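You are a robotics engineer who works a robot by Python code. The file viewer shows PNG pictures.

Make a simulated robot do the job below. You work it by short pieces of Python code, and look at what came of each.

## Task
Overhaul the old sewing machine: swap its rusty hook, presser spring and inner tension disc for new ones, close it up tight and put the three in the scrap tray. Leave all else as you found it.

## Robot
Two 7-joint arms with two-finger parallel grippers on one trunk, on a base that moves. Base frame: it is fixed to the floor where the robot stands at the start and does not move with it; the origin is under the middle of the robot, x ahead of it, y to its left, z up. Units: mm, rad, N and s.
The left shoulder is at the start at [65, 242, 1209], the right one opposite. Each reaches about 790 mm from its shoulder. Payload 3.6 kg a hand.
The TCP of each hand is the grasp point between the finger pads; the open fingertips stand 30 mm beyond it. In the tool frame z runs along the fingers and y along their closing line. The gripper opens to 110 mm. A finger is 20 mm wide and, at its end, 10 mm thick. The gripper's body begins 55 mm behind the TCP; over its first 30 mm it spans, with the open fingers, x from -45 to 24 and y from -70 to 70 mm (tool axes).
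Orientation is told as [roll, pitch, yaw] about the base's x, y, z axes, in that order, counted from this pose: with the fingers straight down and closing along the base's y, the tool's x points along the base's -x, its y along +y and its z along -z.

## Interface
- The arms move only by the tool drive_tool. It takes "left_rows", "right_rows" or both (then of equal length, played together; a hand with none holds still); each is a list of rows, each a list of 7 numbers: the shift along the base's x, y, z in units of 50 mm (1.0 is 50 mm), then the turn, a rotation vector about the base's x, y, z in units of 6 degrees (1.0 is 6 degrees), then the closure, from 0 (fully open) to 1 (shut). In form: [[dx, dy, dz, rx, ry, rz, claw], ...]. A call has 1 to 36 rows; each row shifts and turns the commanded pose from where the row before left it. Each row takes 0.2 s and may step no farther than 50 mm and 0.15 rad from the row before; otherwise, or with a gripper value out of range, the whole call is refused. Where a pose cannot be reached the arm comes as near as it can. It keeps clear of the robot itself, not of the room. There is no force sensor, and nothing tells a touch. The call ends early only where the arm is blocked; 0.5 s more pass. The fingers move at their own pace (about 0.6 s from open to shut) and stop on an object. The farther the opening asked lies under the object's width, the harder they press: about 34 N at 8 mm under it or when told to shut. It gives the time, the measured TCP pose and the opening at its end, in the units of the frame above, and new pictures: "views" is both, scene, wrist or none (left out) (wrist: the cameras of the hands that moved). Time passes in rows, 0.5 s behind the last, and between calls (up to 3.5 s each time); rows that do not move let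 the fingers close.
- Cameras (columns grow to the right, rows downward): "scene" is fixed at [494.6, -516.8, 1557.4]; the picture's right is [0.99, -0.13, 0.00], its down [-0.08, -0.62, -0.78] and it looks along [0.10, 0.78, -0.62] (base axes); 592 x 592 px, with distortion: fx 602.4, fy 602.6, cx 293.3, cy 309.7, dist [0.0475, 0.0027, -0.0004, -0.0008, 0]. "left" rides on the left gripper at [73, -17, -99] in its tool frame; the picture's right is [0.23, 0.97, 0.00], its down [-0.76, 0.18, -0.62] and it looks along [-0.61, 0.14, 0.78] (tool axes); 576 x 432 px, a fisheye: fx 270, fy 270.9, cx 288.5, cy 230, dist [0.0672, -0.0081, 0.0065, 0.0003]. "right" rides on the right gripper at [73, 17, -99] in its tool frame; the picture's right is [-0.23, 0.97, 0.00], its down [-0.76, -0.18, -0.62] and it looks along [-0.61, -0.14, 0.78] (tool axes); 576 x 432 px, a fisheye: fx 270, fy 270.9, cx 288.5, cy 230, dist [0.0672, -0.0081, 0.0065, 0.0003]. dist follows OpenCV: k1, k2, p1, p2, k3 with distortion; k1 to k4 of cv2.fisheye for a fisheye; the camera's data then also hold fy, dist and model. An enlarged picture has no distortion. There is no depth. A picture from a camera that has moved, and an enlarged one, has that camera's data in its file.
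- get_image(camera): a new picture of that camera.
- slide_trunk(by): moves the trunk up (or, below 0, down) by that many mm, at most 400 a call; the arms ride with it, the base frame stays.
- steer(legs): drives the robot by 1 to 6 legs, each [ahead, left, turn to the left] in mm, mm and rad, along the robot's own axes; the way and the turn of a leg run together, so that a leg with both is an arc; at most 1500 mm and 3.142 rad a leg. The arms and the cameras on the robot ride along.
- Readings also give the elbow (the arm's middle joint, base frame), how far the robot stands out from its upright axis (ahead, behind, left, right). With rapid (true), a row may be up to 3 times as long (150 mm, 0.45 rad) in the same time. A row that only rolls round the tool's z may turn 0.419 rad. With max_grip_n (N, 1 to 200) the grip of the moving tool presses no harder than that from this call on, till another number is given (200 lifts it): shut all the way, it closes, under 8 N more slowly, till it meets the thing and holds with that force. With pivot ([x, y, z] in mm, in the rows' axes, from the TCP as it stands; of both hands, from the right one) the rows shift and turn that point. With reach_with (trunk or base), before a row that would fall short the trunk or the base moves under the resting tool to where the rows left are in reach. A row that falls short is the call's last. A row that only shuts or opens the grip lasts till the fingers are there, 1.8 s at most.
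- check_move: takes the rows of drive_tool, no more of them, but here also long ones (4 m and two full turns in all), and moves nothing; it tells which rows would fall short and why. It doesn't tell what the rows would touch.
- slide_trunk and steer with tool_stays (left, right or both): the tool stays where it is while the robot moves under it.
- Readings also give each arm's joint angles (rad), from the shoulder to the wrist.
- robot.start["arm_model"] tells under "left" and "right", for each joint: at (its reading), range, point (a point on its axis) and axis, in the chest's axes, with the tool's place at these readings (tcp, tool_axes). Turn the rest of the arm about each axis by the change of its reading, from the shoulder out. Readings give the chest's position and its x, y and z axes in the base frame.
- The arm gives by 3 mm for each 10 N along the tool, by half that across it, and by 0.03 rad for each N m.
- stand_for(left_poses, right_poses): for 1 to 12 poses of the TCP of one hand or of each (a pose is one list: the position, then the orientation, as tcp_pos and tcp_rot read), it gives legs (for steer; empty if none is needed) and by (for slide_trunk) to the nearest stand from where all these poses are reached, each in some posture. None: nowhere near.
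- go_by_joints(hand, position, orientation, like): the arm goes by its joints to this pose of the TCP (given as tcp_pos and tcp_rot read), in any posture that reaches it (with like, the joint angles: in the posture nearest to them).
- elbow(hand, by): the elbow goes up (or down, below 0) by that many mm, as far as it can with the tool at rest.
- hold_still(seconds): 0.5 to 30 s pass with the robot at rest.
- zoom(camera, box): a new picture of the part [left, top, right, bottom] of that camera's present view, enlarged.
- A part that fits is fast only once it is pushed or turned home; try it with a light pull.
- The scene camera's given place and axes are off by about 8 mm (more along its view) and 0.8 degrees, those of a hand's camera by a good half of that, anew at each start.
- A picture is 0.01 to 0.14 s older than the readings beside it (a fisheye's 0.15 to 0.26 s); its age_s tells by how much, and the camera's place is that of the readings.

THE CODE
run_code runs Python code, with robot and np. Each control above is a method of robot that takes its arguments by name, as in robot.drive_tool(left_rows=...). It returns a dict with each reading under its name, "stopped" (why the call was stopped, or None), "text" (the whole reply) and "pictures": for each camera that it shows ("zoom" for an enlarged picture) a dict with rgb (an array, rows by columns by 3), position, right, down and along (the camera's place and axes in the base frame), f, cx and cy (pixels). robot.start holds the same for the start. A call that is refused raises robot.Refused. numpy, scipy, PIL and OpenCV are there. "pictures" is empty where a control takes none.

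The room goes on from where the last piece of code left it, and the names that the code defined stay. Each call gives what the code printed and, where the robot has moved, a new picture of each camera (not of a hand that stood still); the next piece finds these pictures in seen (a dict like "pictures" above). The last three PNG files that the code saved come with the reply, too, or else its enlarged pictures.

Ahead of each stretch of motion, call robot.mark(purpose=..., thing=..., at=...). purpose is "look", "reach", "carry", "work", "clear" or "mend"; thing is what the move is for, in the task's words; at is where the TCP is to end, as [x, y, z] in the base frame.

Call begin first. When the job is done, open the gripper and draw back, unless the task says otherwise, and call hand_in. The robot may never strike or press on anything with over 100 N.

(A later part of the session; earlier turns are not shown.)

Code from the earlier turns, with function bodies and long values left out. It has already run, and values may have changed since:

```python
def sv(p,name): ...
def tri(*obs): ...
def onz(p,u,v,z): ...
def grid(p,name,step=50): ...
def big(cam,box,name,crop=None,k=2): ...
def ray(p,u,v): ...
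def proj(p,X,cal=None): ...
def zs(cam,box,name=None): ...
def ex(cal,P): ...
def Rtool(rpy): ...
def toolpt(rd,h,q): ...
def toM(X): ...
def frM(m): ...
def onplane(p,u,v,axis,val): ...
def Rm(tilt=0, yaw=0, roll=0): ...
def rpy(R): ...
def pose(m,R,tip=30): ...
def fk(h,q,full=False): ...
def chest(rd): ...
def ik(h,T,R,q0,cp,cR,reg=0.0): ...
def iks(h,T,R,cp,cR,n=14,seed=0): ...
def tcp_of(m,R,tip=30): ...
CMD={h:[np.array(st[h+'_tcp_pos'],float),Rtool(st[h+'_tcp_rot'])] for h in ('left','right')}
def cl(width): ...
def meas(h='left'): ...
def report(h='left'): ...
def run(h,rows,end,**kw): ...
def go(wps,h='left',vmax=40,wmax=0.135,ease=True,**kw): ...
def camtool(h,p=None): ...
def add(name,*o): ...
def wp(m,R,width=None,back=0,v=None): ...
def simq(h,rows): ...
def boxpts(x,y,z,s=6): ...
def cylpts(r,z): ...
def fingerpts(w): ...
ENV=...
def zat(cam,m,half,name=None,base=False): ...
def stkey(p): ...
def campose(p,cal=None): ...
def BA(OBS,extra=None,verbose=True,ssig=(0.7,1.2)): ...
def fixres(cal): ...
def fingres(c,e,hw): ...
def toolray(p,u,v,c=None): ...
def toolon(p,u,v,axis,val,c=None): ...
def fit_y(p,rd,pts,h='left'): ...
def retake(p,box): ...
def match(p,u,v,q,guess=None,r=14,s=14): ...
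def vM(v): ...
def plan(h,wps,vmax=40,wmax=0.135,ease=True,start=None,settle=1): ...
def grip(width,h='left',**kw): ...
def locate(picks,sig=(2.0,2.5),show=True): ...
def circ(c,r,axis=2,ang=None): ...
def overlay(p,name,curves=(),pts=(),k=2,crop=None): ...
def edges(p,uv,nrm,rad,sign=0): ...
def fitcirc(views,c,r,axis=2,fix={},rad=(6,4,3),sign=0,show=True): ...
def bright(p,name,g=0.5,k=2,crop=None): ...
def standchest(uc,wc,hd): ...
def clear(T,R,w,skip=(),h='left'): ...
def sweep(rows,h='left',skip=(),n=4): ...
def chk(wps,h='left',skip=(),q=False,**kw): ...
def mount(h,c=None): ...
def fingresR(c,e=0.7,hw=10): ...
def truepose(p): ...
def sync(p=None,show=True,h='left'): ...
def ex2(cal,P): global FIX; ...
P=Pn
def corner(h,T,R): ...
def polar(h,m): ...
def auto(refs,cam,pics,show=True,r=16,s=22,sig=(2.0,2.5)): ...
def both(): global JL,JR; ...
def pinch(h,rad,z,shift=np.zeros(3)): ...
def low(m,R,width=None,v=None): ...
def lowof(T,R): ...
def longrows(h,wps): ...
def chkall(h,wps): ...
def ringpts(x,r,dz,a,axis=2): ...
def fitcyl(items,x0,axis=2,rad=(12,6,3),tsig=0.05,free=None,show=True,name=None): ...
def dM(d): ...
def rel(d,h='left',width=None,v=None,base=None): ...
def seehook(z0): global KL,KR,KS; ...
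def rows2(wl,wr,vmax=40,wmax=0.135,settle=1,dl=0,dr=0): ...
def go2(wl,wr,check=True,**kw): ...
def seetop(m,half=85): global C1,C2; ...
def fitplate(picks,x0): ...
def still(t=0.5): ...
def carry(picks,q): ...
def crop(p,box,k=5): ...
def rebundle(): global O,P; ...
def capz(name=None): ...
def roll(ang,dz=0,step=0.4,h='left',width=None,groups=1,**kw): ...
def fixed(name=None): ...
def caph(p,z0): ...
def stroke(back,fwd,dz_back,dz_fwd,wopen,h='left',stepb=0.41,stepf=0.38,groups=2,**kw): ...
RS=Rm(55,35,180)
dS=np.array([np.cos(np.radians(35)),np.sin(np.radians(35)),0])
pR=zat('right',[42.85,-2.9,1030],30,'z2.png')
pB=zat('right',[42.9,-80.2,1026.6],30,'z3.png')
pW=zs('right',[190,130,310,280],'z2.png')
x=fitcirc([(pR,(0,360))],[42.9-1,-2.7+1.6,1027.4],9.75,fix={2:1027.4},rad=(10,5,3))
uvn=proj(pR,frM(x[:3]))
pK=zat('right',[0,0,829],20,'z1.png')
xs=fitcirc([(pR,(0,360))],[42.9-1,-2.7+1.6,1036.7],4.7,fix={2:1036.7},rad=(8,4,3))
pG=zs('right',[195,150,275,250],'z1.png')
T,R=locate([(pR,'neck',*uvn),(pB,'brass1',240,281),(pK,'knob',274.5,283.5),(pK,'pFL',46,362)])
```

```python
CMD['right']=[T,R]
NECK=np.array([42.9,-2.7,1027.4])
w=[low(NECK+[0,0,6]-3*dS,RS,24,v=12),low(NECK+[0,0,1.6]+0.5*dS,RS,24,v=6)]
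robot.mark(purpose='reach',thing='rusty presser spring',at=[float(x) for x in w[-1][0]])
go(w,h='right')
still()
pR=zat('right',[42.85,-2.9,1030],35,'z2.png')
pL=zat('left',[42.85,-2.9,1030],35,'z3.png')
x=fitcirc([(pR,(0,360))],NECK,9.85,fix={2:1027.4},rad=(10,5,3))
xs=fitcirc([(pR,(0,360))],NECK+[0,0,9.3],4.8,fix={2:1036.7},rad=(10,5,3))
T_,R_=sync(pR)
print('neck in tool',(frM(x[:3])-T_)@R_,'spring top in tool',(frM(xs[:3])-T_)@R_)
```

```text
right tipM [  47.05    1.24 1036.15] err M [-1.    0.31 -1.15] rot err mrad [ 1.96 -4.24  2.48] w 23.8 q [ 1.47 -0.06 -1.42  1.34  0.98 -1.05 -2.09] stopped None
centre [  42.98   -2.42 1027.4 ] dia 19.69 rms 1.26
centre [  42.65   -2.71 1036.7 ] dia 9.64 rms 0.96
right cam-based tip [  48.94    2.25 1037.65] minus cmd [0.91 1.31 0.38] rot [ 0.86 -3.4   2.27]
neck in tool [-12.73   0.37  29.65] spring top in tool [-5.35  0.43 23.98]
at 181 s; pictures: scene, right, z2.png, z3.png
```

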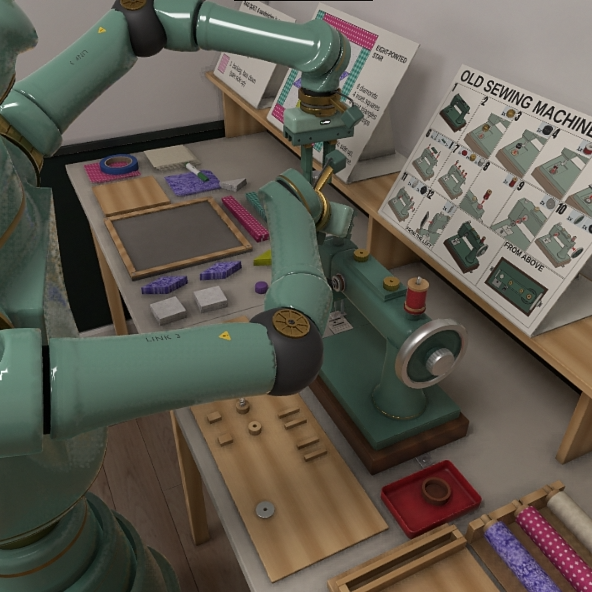

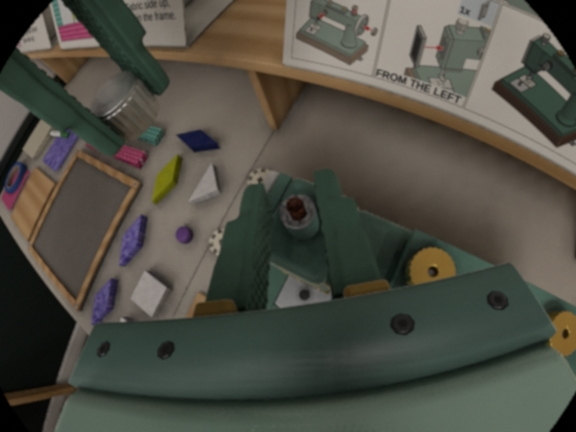

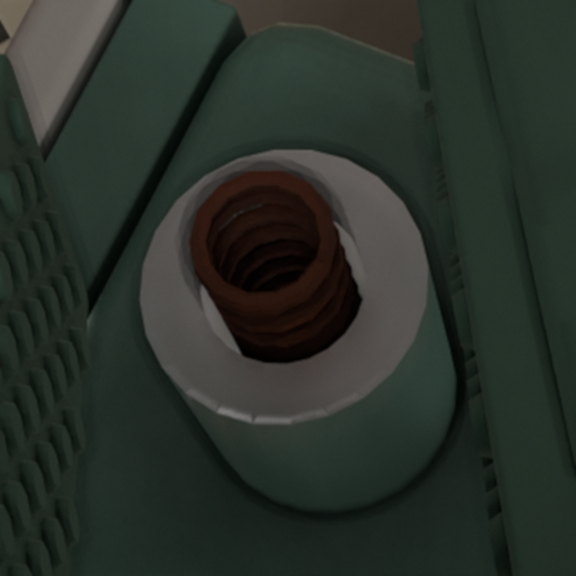

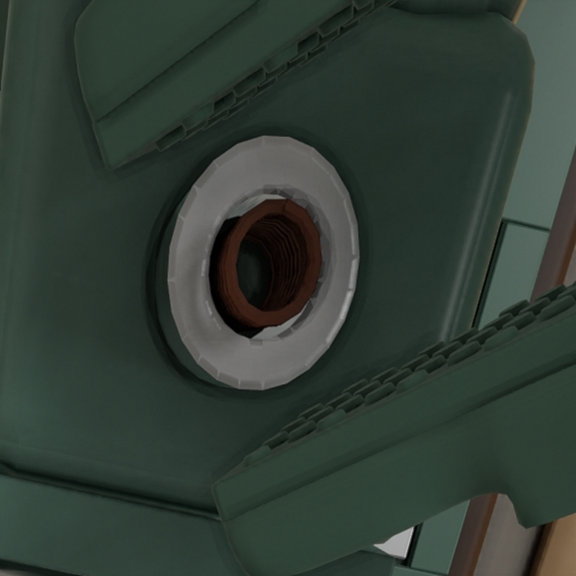

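```python
robot.mark(purpose='carry',thing='rusty presser spring',at=[float(x) for x in CMD['right'][0]+[0,0,42]])
grip(0,'right',max_grip_n=20)
G_OLD=[CMD['right'][0].copy(),CMD['right'][1].copy()]
pR0=zat('right',[42.85,-2.9,1030],35,'z1.png')
go([rel([0,0,12],'right',v=6),rel([0,0,42],'right',v=15)],h='right')
still()
pR=zs('right',[255,165,335,265],'z2.png')
pL=zat('left',[42.85,-2.9,1050],60,'z3.png')
```

```text
right tipM [  46.85    1.04 1036.57] err M [-1.19  0.06 -0.75] rot err mrad [ 4.1  -2.98  2.76] w 8.6 q [ 1.47 -0.06 -1.42  1.34  0.98 -1.05 -2.09] stopped None
right tipM [  47.37    1.08 1079.45] err M [-0.62  0.18  0.25] rot err mrad [-0.62 -0.97  2.12] w 8.6 q [ 1.55 -0.07 -1.38  1.35  1.08 -1.12 -2.1 ] stopped None
at 184 s; pictures: scene, right, z1.png, z2.png, z3.png
```

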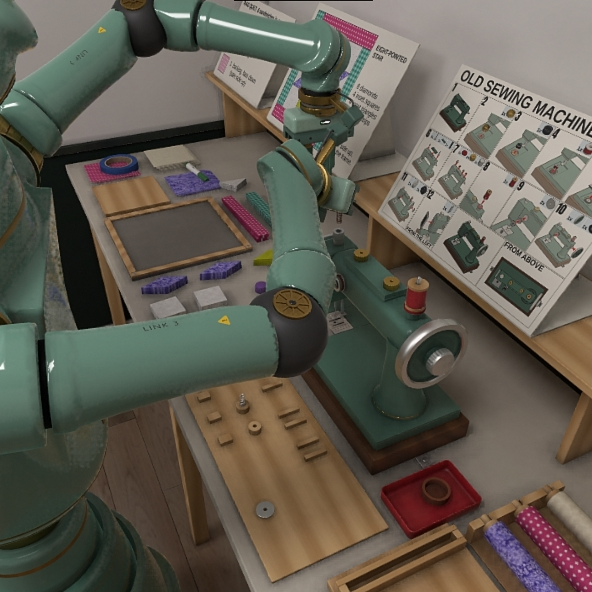

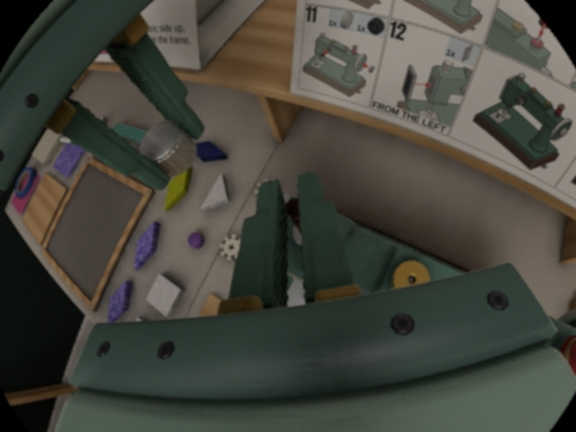

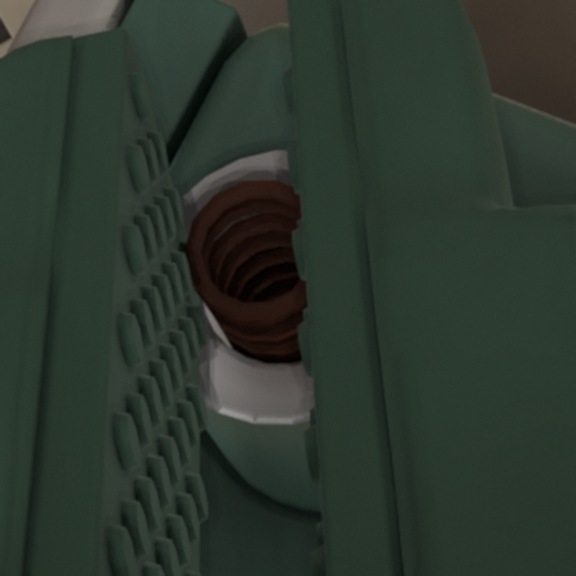

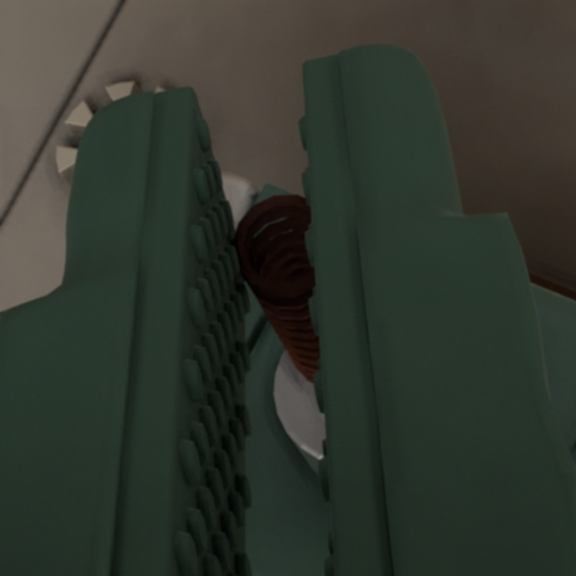

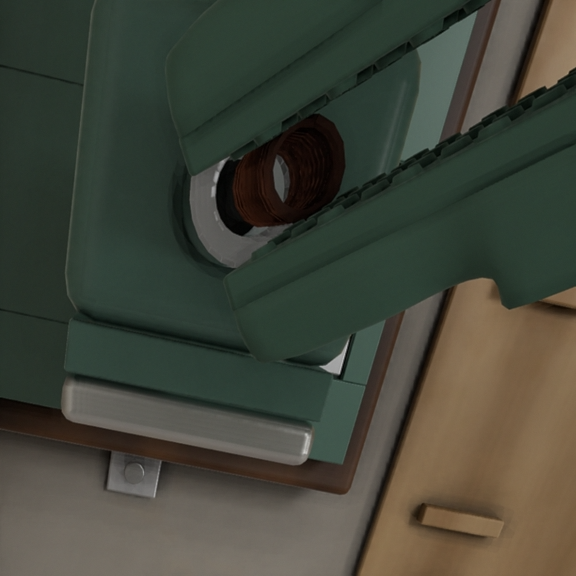

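```python
pS=zat('scene',[42.85,-2.9,1045],22,'z1.png')
for z in (1027.4,1035,1040,1045,1050): print(z,proj(pS,frM([42.9,-2.7,z])))
a=zat('scene',[-184.35,-84.95,785],18,'z2.png')
for z in (761.5,775.5,797.3): print(z,proj(a,frM([-184.35,-84.95,z])))
b=zat('scene',[0,-383,770],60,'z3.png')
print(ENV)
```

```text
1027.4 [288.86 411.73]
1035 [291.49 360.45]
1040 [293.24 326.46]
1045 [294.99 292.27]
1050 [296.75 257.87]
761.5 [313.16 434.22]
775.5 [306.76 349.95]
797.3 [296.58 216.  ]
{'bed': ([-39, -289, 760], [123, 61, 818.2]), 'base': ([-52, -302, 755], [136, 74, 801]), 'head': ([11, -30, 899], [76, 39, 1003]), 'arm': ([17, -285, 935], [70, -30, 1018]), 'tension': ([-22, -84, 956], [18, -54, 986]), 'cap': ([33, -13, 1000], [53, 7, 1027.5]), 'pillar': ([0, -280, 817], [86, -195, 940]), 'wheel': ([-20, -335, 905], [106, -285, 1035]), 'spool': ([22, -265, 1000], [64, -222, 1075]), 'brass': ([28, -190, 1000], [58, -65, 1027]), 'foot': ([44, -10, 820], [75, 10, 900]), 'table': ([-297, -900, 700], [400, 800, 760.3]), 'spring': ([-196, -97, 760], [-172, -72, 798]), 'tray': ([-64, -426, 755], [68, -340, 779]), 'kit': ([-260, -800, 755], [200, -435, 812]), 'knob': ([-7, -7, 818], [7, 7, 830])}
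at 184 s; pictures: z1.png, z2.png, z3.png
```

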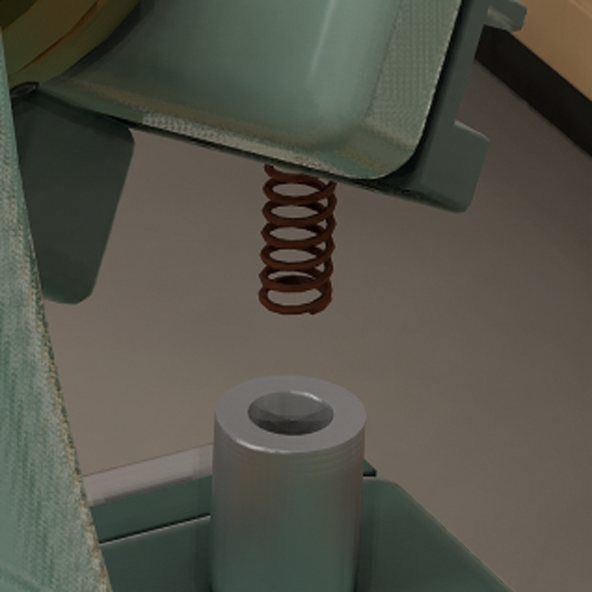

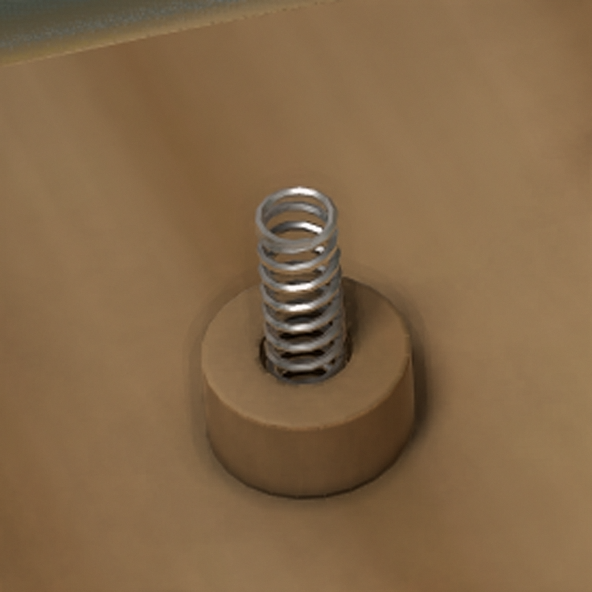

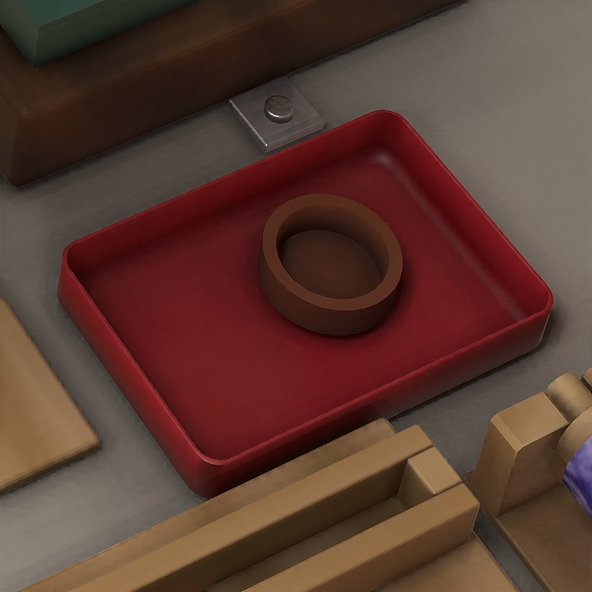

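```python
SB=np.array([-33.4,0,43.6])
def at(m,R,q,width=None,v=None):
    """pose with the tool point q at m"""
    t=(frM(m)-R@np.array(q,float),R,None if width is None else cl(width));return t+(v,) if v else t
RT=Rm(12,-12,180)
w=[low([-20,-70,1085],Rm(50,30,180)),low([-80,-220,1010],Rm(38,12,180)),low([-60,-350,880],Rm(20,-8,180)),at([-45,-360,795],RT,SB),at([-45,-360,766],RT,SB,v=12)]
chk(w,'right',q=True,skip=('cap',))
T,R=w[-1][:2];print('low edge',lowof(T,R),'spring top',toM(T+R@[-5.35,0,24]));print(clear(T,R,20,(),'right')[:8])
```

```text
18 rows: every row is in reach
clearance [(-17.8, ('body', 'wheel'), 14), (-3.6, ('wrist', 'wheel'), 15), (-2.0, ('ring', 'wheel'), 15), (5.2, ('fing', 'tray'), 17)]
    [ 1.55 -0.02 -1.38  1.44  1.11 -1.19 -2.02] 0.0
    [ 1.6   0.24 -1.41  1.86  1.27 -1.51 -1.66] 0.0
    [ 1.58  0.48 -1.49  2.08  1.37 -1.67 -1.42] 0.0
    [ 1.47  0.6  -1.53  1.93  1.4  -1.61 -1.46] 0.0
    [ 1.36  0.56 -1.55  1.55  1.48 -1.51 -1.64] 0.0
    [ 1.28  0.45 -1.54  1.27  1.48 -1.41 -1.8 ] 0.0
low edge [ -25.38 -364.17  784.17] spring top [ -22.15 -364.86  791.  ]
[(-13.0, 'body', 'wheel'), (-3.6, 'wrist', 'wheel'), (-2.0, 'ring', 'wheel'), (5.2, 'fing', 'tray'), (17.6, 'body', 'pillar'), (23.9, 'fing', 'table'), (28.2, 'body', 'arm'), (29.9, 'cam', 'wheel')]
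at 184 s; pictures: scene
```

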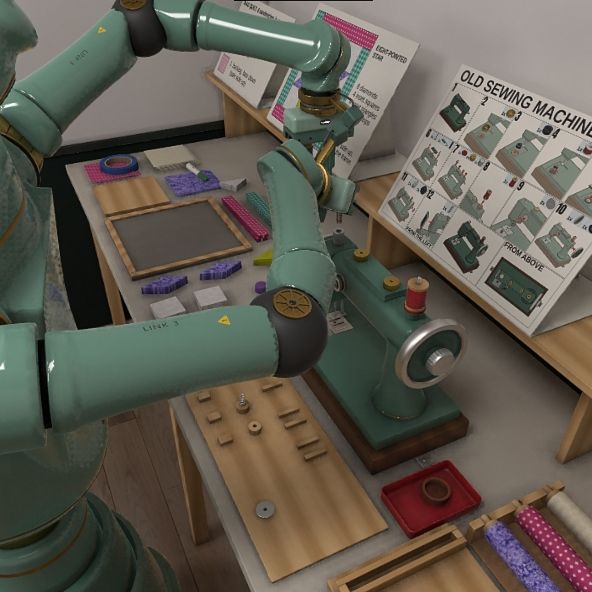

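```python
RT=Rm(18,-5,180)
w=[low([-20,-70,1085],Rm(50,30,180)),low([-95,-230,1010],Rm(40,14,180)),low([-75,-380,880],Rm(25,0,180)),at([-48,-404,800],RT,SB),at([-48,-404,766],RT,SB,v=12)]
chk(w,'right',q=True,skip=('cap',))
T,R=w[-1][:2];print('low edge',lowof(T,R),'spring top',toM(T+R@[-5.35,0,24]));print(clear(T,R,20,(),'right')[:8])
overlay(b,'z3.png',[np.array([[u,ww,779] for u in np.linspace(-61,64,30) for ww in (-423,-342)]+[[u,ww,779] for u in (-61,64) for ww in np.linspace(-423,-342,20)])],[[-48,-404,761],[17,-378,761]],k=1)
```

```text
19 rows: every row is in reach
clearance [(1.2, ('body', 'wheel'), 15), (7.2, ('fing', 'tray'), 18), (10.4, ('fing', 'kit'), 18), (25.9, ('fing', 'table'), 18)]
    [ 1.55 -0.02 -1.38  1.44  1.11 -1.19 -2.02] 0.0
    [ 1.59  0.25 -1.41  1.88  1.26 -1.51 -1.67] 0.0
    [ 1.56  0.52 -1.47  2.15  1.31 -1.65 -1.44] 0.0
    [ 1.45  0.71 -1.52  2.08  1.3  -1.55 -1.55] 0.0
    [ 1.35  0.76 -1.54  1.8   1.33 -1.4  -1.75] 0.0
    [ 1.28  0.61 -1.54  1.43  1.38 -1.3  -1.94] 0.0
    [ 1.25  0.6  -1.54  1.39  1.35 -1.25 -1.96] 0.0
low edge [ -30.02 -405.57  786.17] spring top [ -27.46 -405.8   793.31]
[(0.9, 'fing', 'kit'), (6.7, 'body', 'wheel'), (7.2, 'fing', 'tray'), (25.9, 'fing', 'table'), (38.1, 'wrist', 'wheel'), (42.6, 'ring', 'wheel'), (47.5, 'box', 'kit'), (50.7, 'body', 'kit')]
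at 184 s; pictures: scene, z3.png
```

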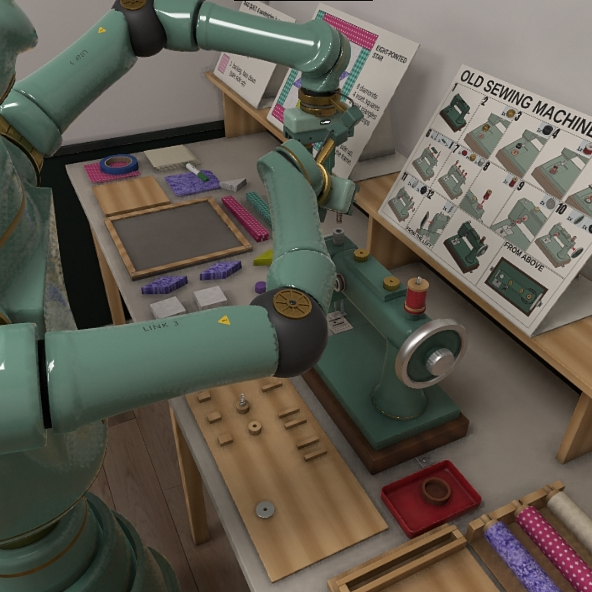

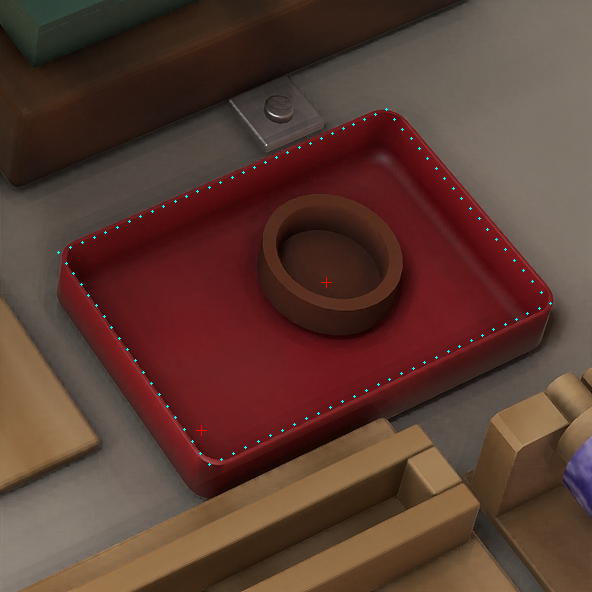

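```python
ENV.pop('wheel')
for i,a in enumerate(np.radians([15,32,50,68])):
    du,dz=66*np.cos(a-np.radians(9)),66*np.sin(a+np.radians(9))
    ENV[f'wheel{i}']=([43-du,-335,970-dz],[43+du,-285,970+dz])
RT=Rm(22,-3,180)
w=[low([-20,-70,1085],Rm(50,30,180)),low([-100,-230,1010],Rm(42,14,180)),low([-85,-375,880],Rm(30,2,180)),at([-50,-400,798],RT,SB),at([-47,-400,765.5],RT,SB,v=12)]
chk(w,'right',skip=('cap',))
T,R=w[-1][:2];print(clear(T,R,18,(),'right')[:6])
robot.mark(purpose='carry',thing='rusty presser spring',at=[float(x) for x in w[-1][0]])
go(w,h='right')
still()
b=zat('scene',[-30,-390,775],40,'z1.png')
pR=zs('right',[225,150,375,300],'z2.png')
```

```text
19 rows: every row is in reach
clearance [(7.9, ('fing', 'tray'), 18), (15.8, ('fing', 'kit'), 18), (18.3, ('body', 'wheel1'), 15), (19.9, ('body', 'wheel0'), 15)]
[(6.9, 'fing', 'kit'), (7.9, 'fing', 'tray'), (26.6, 'fing', 'table'), (26.8, 'body', 'wheel1'), (29.5, 'body', 'wheel0'), (31.9, 'body', 'wheel2')]
right tipM [ -22.42 -400.4   790.63] err M [-1.22  1.02  0.02] rot err mrad [-3.83 -0.09  3.49] w 8.5 q [ 1.23  0.63 -1.54  1.47  1.24 -1.21 -1.94] stopped None
at 188 s; pictures: scene, right, z1.png, z2.png
```

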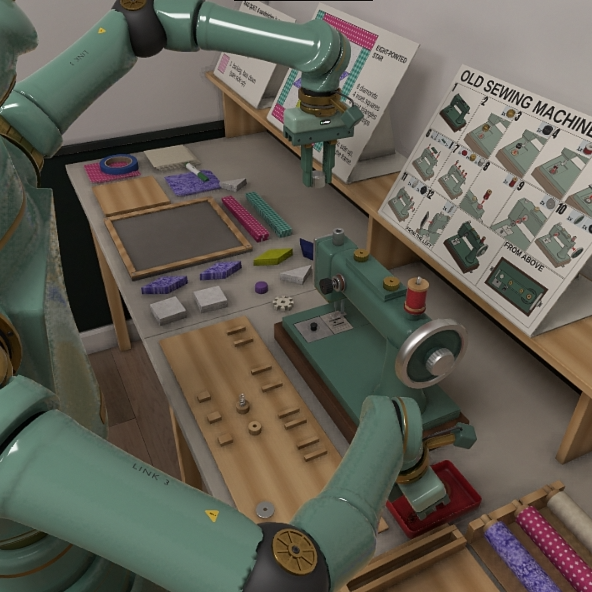

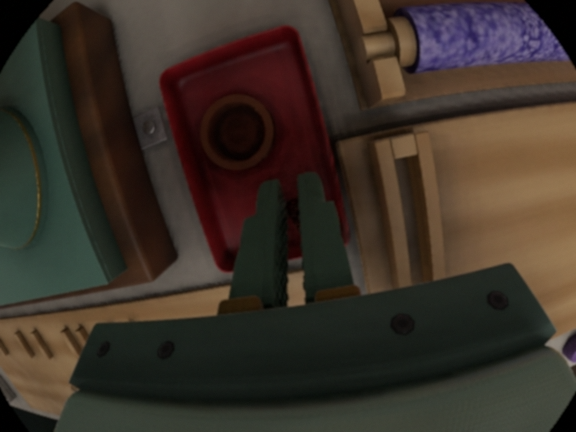

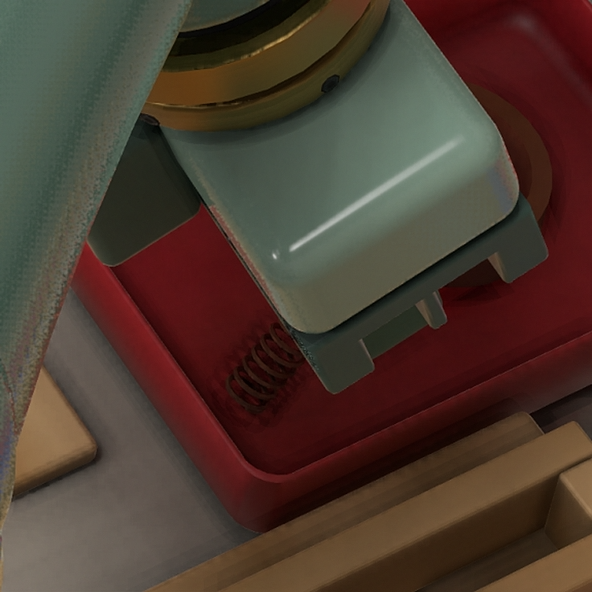

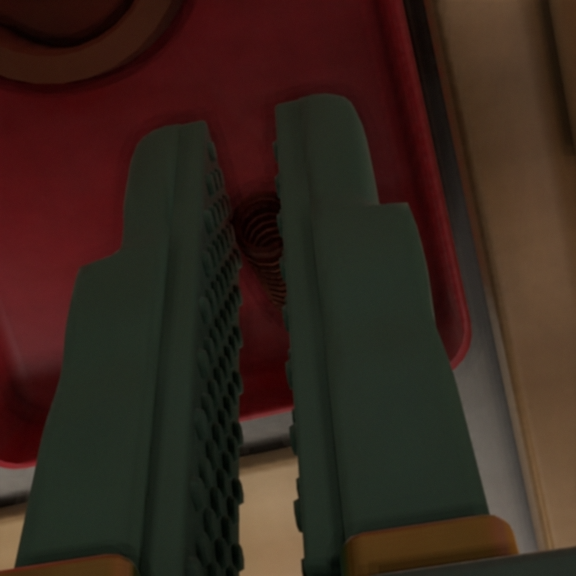

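```python
SP=np.array([-184.35,-84.95,797.3])
for yaw in (50,60,70,80):
    RN=Rm(55,yaw,180);dN=np.array([np.cos(np.radians(yaw)),np.sin(np.radians(yaw)),0])
    w=[low([-60,-375,835],Rm(30,8,180)),low([-150,-230,850],Rm(45,yaw*0.65,180)),low(SP-18*dN+[0,0,3],RN,v=25),low(SP+[0,0,-7.5],RN,v=10)]
    print(yaw);chk(w,'right',q=False,skip=('spring',))
    rows,_=plan('right',w);print(simq('right',rows)[-1])
```

```text
50
16 rows: every row is in reach
clearance [(21.2, ('fing', 'tray'), 1), (24.3, ('fing', 'kit'), 1), (29.5, ('fing', 'table'), 15), (37.1, ('body', 'wheel1'), 1)]
(array([ 0.86,  0.44, -1.66,  1.91,  0.2 , -0.78, -2.04]), np.float64(8.261519642492522e-10))
60
16 rows: every row is in reach
clearance [(21.3, ('fing', 'tray'), 1), (24.3, ('fing', 'kit'), 1), (29.5, ('fing', 'table'), 15), (37.1, ('body', 'wheel1'), 1)]
(array([ 0.94,  0.47, -1.69,  1.86,  0.39, -0.57, -2.35]), np.float64(7.88117706060913e-10))
70
17 rows: every row is in reach
clearance [(21.0, ('fing', 'tray'), 1), (24.1, ('fing', 'kit'), 1), (29.5, ('fing', 'table'), 16), (36.9, ('body', 'wheel1'), 1)]
(array([ 1.08,  0.46, -1.8 ,  1.79,  0.67, -0.36, -2.69]), np.float64(8.425800770298563e-10))
80
18 rows: every row is in reach
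clearance [(20.8, ('fing', 'tray'), 1), (23.9, ('fing', 'kit'), 1), (29.5, ('fing', 'table'), 17), (36.8, ('body', 'wheel1'), 1)]
(array([ 1.36,  0.35, -2.11,  1.7 ,  0.98, -0.05, -3.  ]), np.float64(4.281649336658095e-09))
at 188 s; pictures: scene
```

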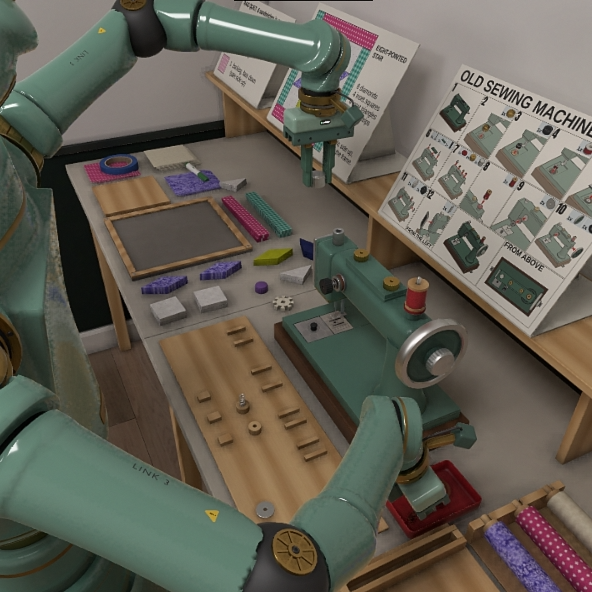

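```python
robot.mark(purpose='clear',thing='rusty presser spring',at=[float(x) for x in CMD['right'][0]])
grip(20,'right')
yaw=52;RN=Rm(55,yaw,180);dN=np.array([np.cos(np.radians(yaw)),np.sin(np.radians(yaw)),0])
w=[rel([-8,0,14],'right',v=16),low([-65,-370,840],Rm(31,8,180),24),low([-150,-225,850],Rm(46,36,180),24),low(SP-17*dN+[0,0,3],RN,24,v=25)]
chk(w,'right',skip=('spring',))
robot.mark(purpose='reach',thing='new presser spring',at=[float(x) for x in w[-1][0]])
go(w,h='right')
still()
b=zat('scene',[0,-383,770],55,'z1.png')
pR=zat('right',SP-[0,0,10],35,'z2.png')
pH=zat('right',toM(P['holder2']),30,'z3.png')
```

```text
right tipM [ -22.58 -401.21  790.24] err M [-1.42  0.13 -0.38] rot err mrad [-1.77 -0.54  5.24] w 19.8 q [ 1.23  0.63 -1.53  1.47  1.24 -1.21 -1.94] stopped None
15 rows: every row is in reach
clearance [(6.8, ('fing', 'kit'), 1), (14.6, ('fing', 'tray'), 1), (27.9, ('body', 'wheel1'), 1), (29.4, ('body', 'wheel0'), 1)]
right tipM [-192.31  -93.32  809.4 ] err M [-0.95  0.48  0.95] rot err mrad [-1.83  0.63  3.06] w 24.0 q [ 0.88  0.51 -1.67  1.99  0.23 -0.77 -2.08] stopped None
at 193 s; pictures: scene, right, z1.png, z2.png, z3.png
```

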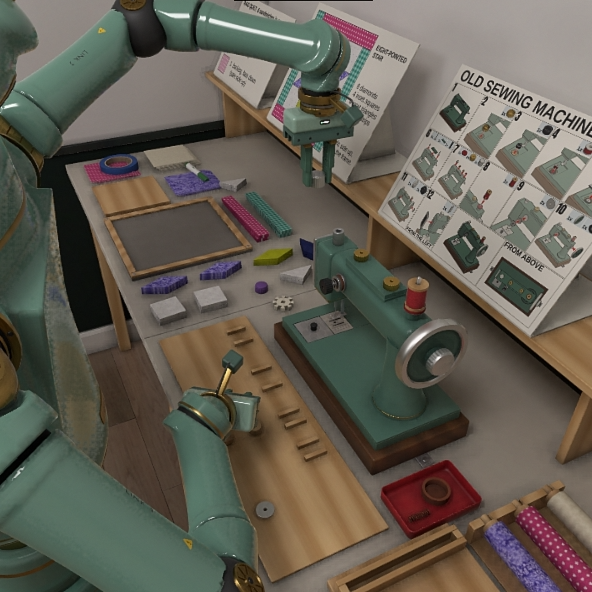

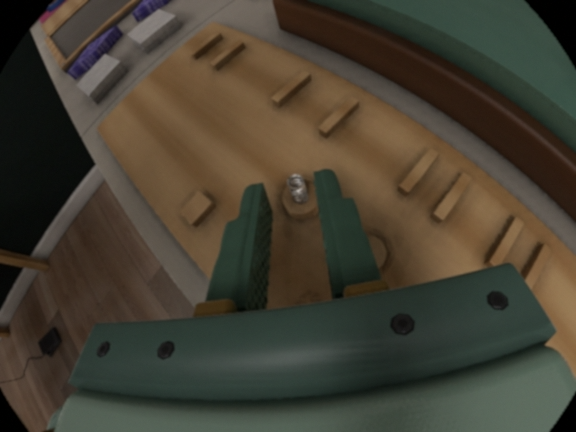

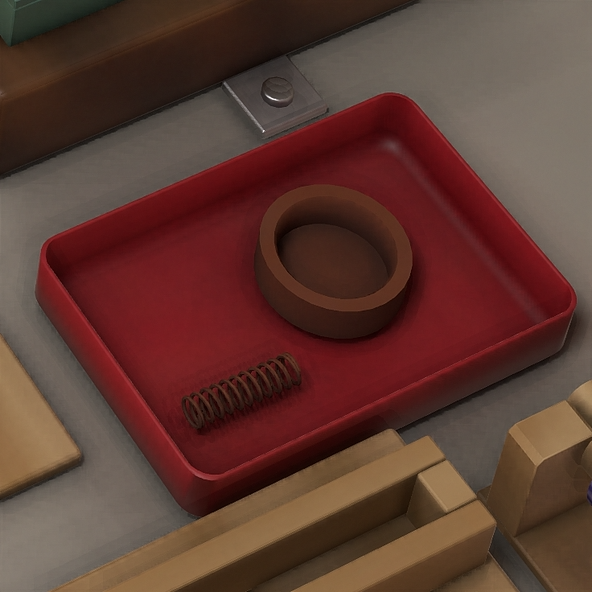

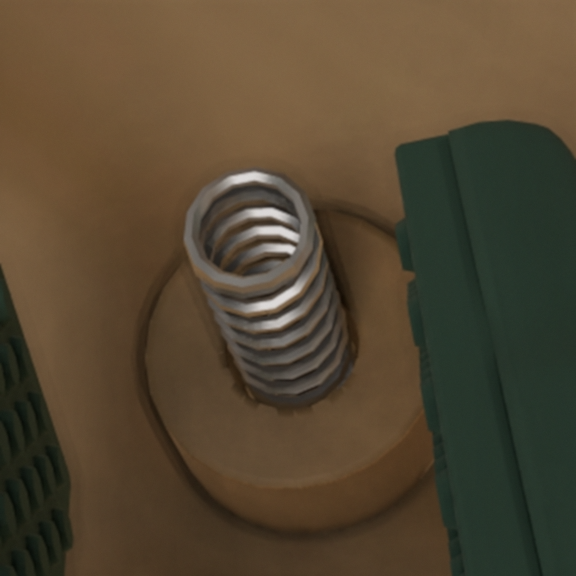

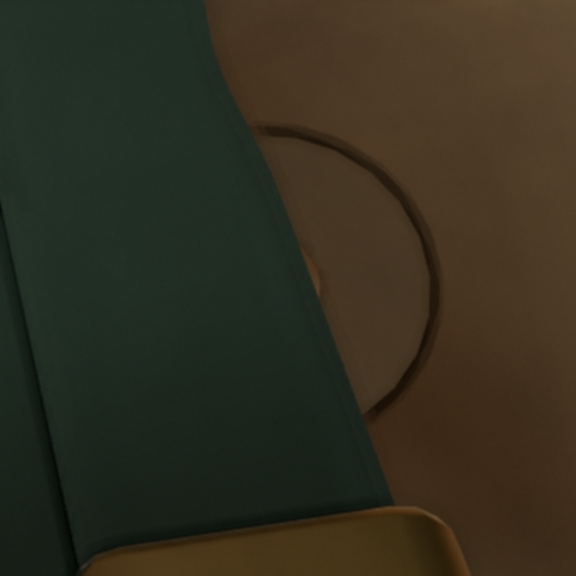

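```python
c0=onplane(pR,250,232,2,797.3);print(c0)
xs=fitcirc([(pR,(0,360))],c0,4.8,fix={2:797.3},rad=(6,4,3))
xh=fitcirc([(pR,(0,360))],onplane(pR,292,345,2,775.5),12.5,fix={2:775.5},rad=(8,4,3))
overlay(pR,'z2.png',[circ(xs[:3],xs[3]),circ(xh[:3],xh[3])],k=2)
T_,R_=sync(pR)
print('spring top in tool',(frM(xs[:3])-T_)@R_, 'expected by CMD',(frM(SP)-CMD['right'][0])@CMD['right'][1])
```

```text
[-184.74  -83.55  797.3 ]
centre [-184.89  -83.6   797.3 ] dia 9.65 rms 0.84
centre [-184.69  -83.38  775.5 ] dia 24.37 rms 0.45
right cam-based tip [-193.43  -92.46  810.31] minus cmd [-2.07  1.36  1.88] rot [-1.57  2.1   2.24]
spring top in tool [-3.59  1.31 47.5 ] expected by CMD [-2.71  0.   45.65]
at 193 s; pictures: z2.png
```

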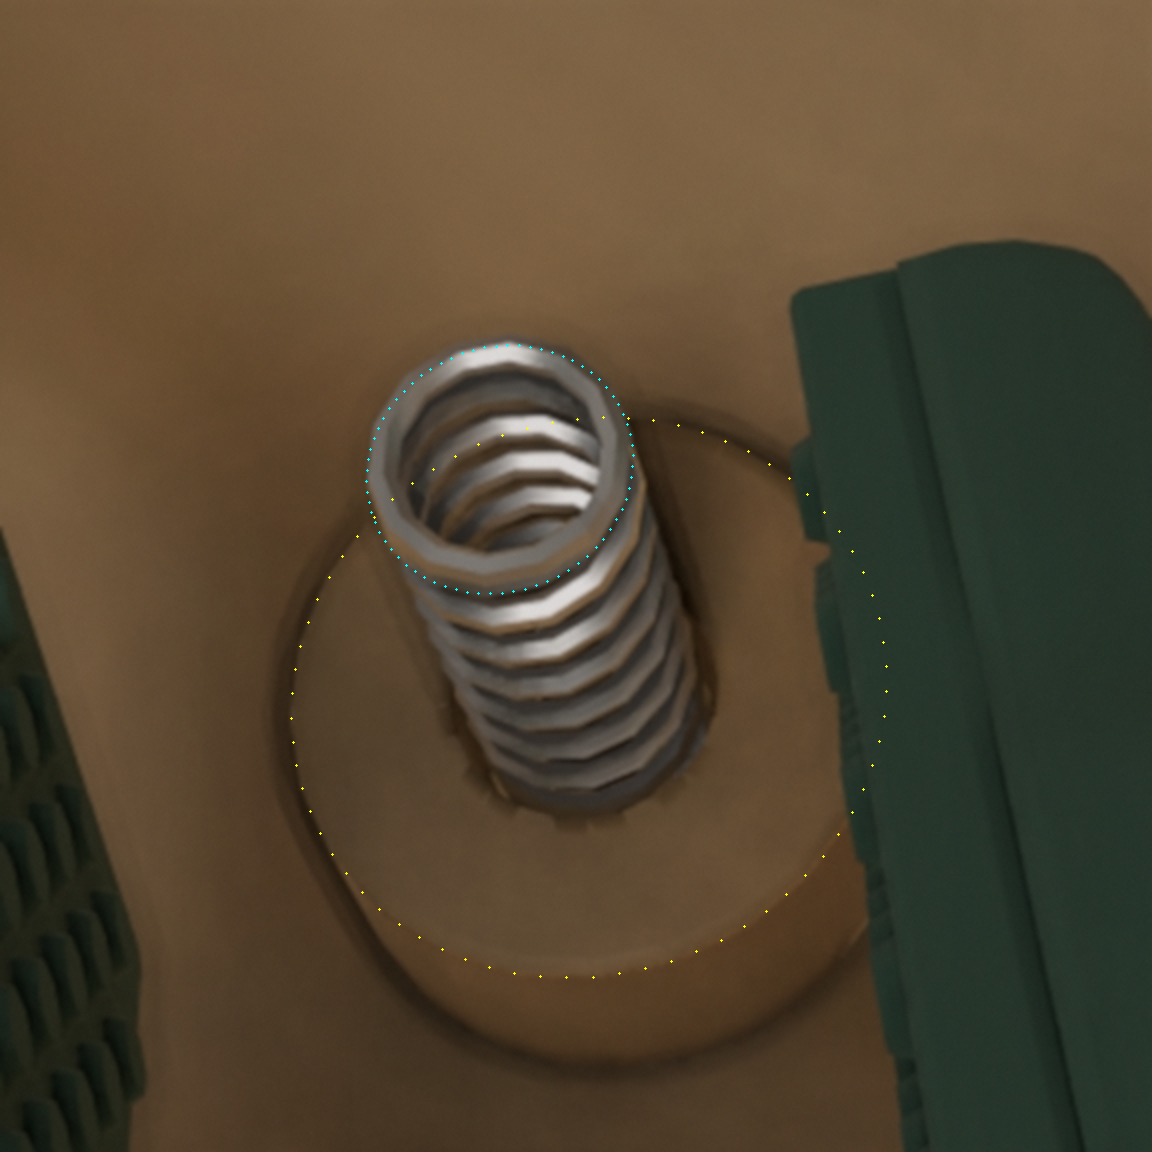

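```python
ST=np.array([-4.3,0,25.2])
T,R=CMD['right'];d=R@(np.array([-3.59,1.31,47.5])-ST)
w=[(T+d,R,None,10)]
robot.mark(purpose='reach',thing='new presser spring',at=[float(x) for x in w[-1][0]])
go(w,h='right')
grip(0,'right',max_grip_n=20)
pN0=zs('right',[260,175,330,245],'z1.png')
sdir=R.T@np.array([0,0,-1.]);SBN=ST+34.2*sdir;print(sdir,SBN)
w=[rel([0,0,22],'right',v=12),low([-170,-85,900],Rm(55,48,180)),low([-95,-62,1040],Rm(55,41,180)),at(NECK+[-22,-14,26],RS,SBN),at(NECK+[0,0,7],RS,SBN,v=15)]
chk(w,'right',skip=('spring',))
```

```text
right tipM [-180.27  -79.78  797.07] err M [-1.53  0.13  0.76] rot err mrad [ 0.82 -0.89  0.24] w 24.0 q [ 0.88  0.44 -1.67  1.89  0.23 -0.73 -2.09] stopped None
right tipM [-180.56  -79.33  797.02] err M [-1.68  0.6   0.86] rot err mrad [-4.1   3.24  2.51] w 8.3 q [ 0.88  0.44 -1.67  1.89  0.23 -0.73 -2.09] stopped None
[-0.82 -0.    0.57] [-32.31  -0.    44.82]
16 rows: every row is in reach
clearance [(33.6, ('fing', 'table'), 1), (33.7, ('fing', 'cap'), 15), (47.4, ('fing', 'arm'), 15), (55.4, ('box', 'table'), 1)]
at 195 s; pictures: scene, right, z1.png
```

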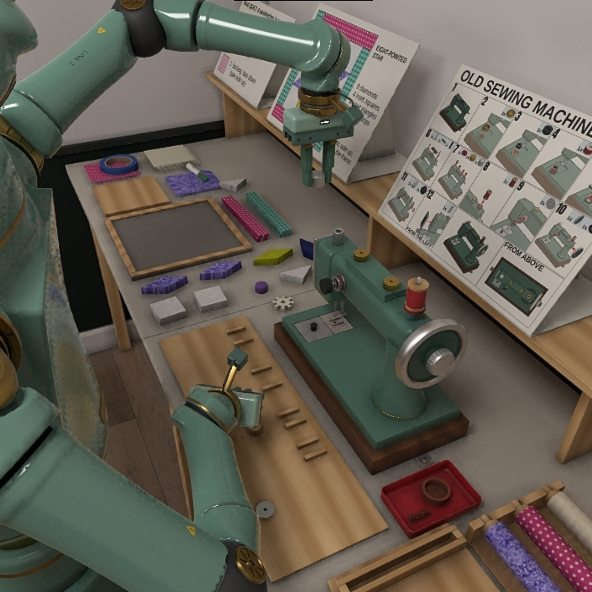

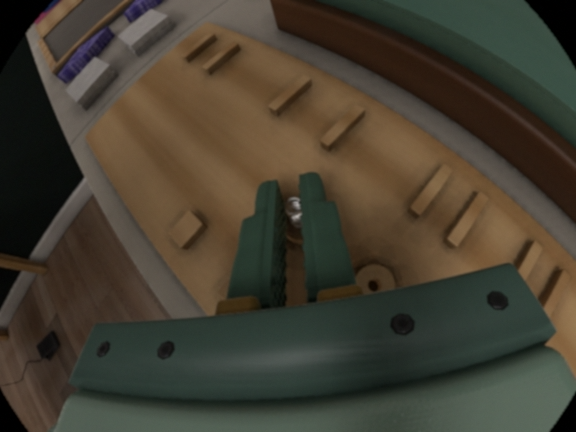

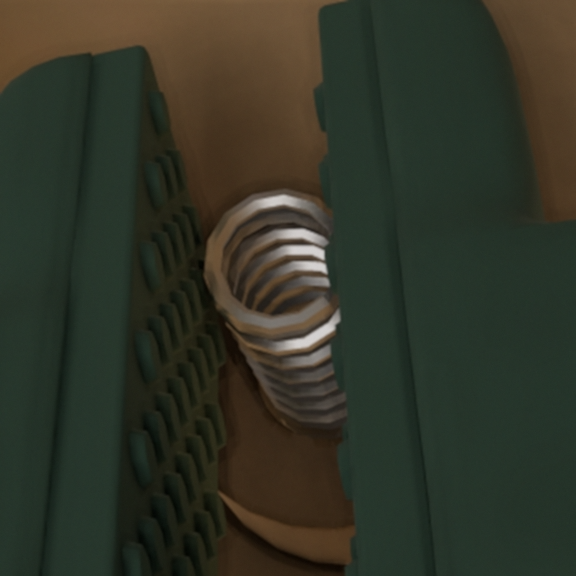

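```python
robot.mark(purpose='carry',thing='new presser spring',at=[float(x) for x in w[-1][0]])
go(w,h='right')
still()
pS=zat('scene',[42.85,-2.9,1035],18,'z1.png')
pR=zat('right',[42.85,-2.9,1040],35,'z2.png')
pL=zat('left',[42.85,-2.9,1040],35,'z3.png')
for z in (1027.4,1034.4,1040,1045,1050): print(z,proj(pS,frM([42.9,-2.7,z])))
```

```text
right tipM [  46.65    1.7  1069.52] err M [-1.51  0.66  0.08] rot err mrad [ 2.82 -1.34  1.58] w 8.3 q [ 1.48 -0.07 -1.32  1.35  1.04 -1.15 -2.13] stopped None
1027.4 [287.89 352.11]
1034.4 [290.68 297.71]
1040 [292.93 253.86]
1045 [294.95 214.47]
1050 [296.98 174.84]
at 199 s; pictures: scene, right, z1.png, z2.png, z3.png
```

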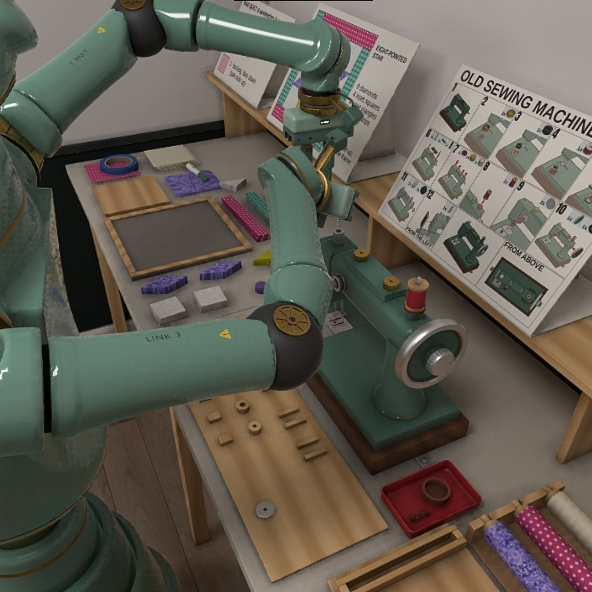

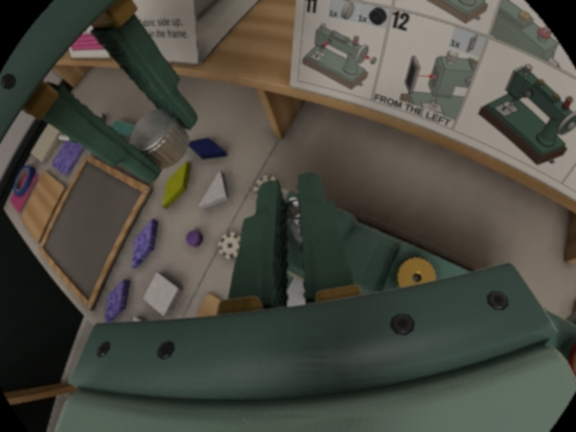

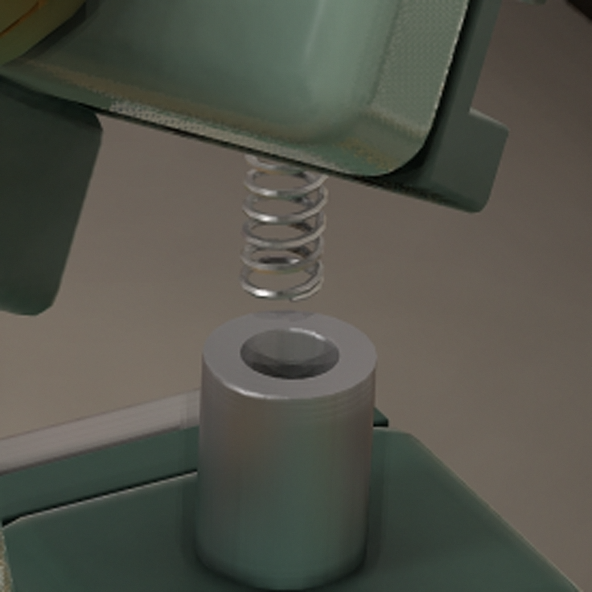

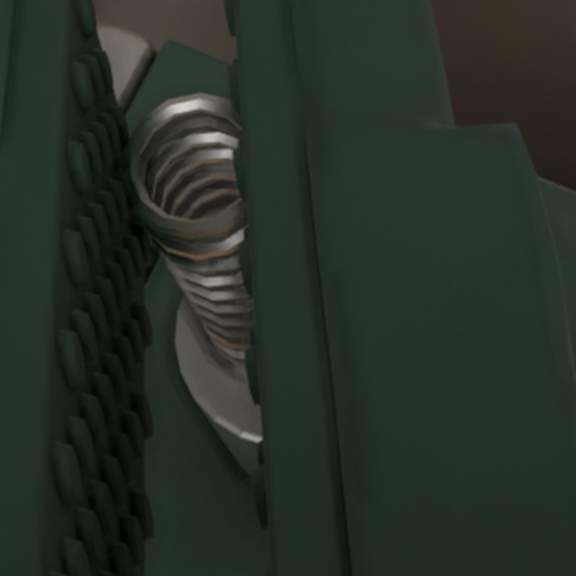

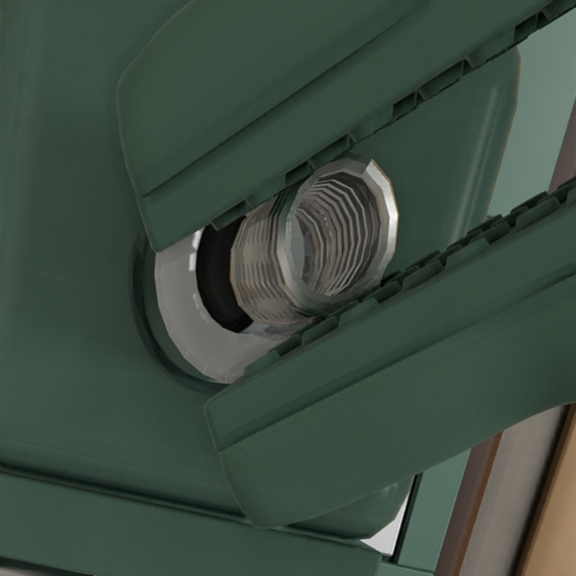

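```python
xl=fitcirc([(pL,(-60,130))],onplane(pL,245,285,2,1027.4),9.85,fix={2:1027.4,3:9.85},rad=(8,5,3))
xsn=fitcirc([(pS,(0,360))],NECK,9.85,fix={2:1027.4},rad=(6,4,3))
overlay(pL,'z3.png',[circ(xl[:3],xl[3]),circ(xl[:3]+[0,0,9],4.8),circ(xl[:3]+[0,0,42],4.8)],k=2)
overlay(pS,'z1.png',[circ(xsn[:3],xsn[3]),circ(xsn[:3]+[0,0,9],4.8),circ(xsn[:3]+[0,0,22],4.8)],k=2)
```

```text
centre [  42.89   -1.13 1027.4 ] dia 19.7 rms 0.78
centre [  42.83   -3.08 1027.4 ] dia 19.56 rms 0.25
at 199 s; pictures: z3.png, z1.png
```

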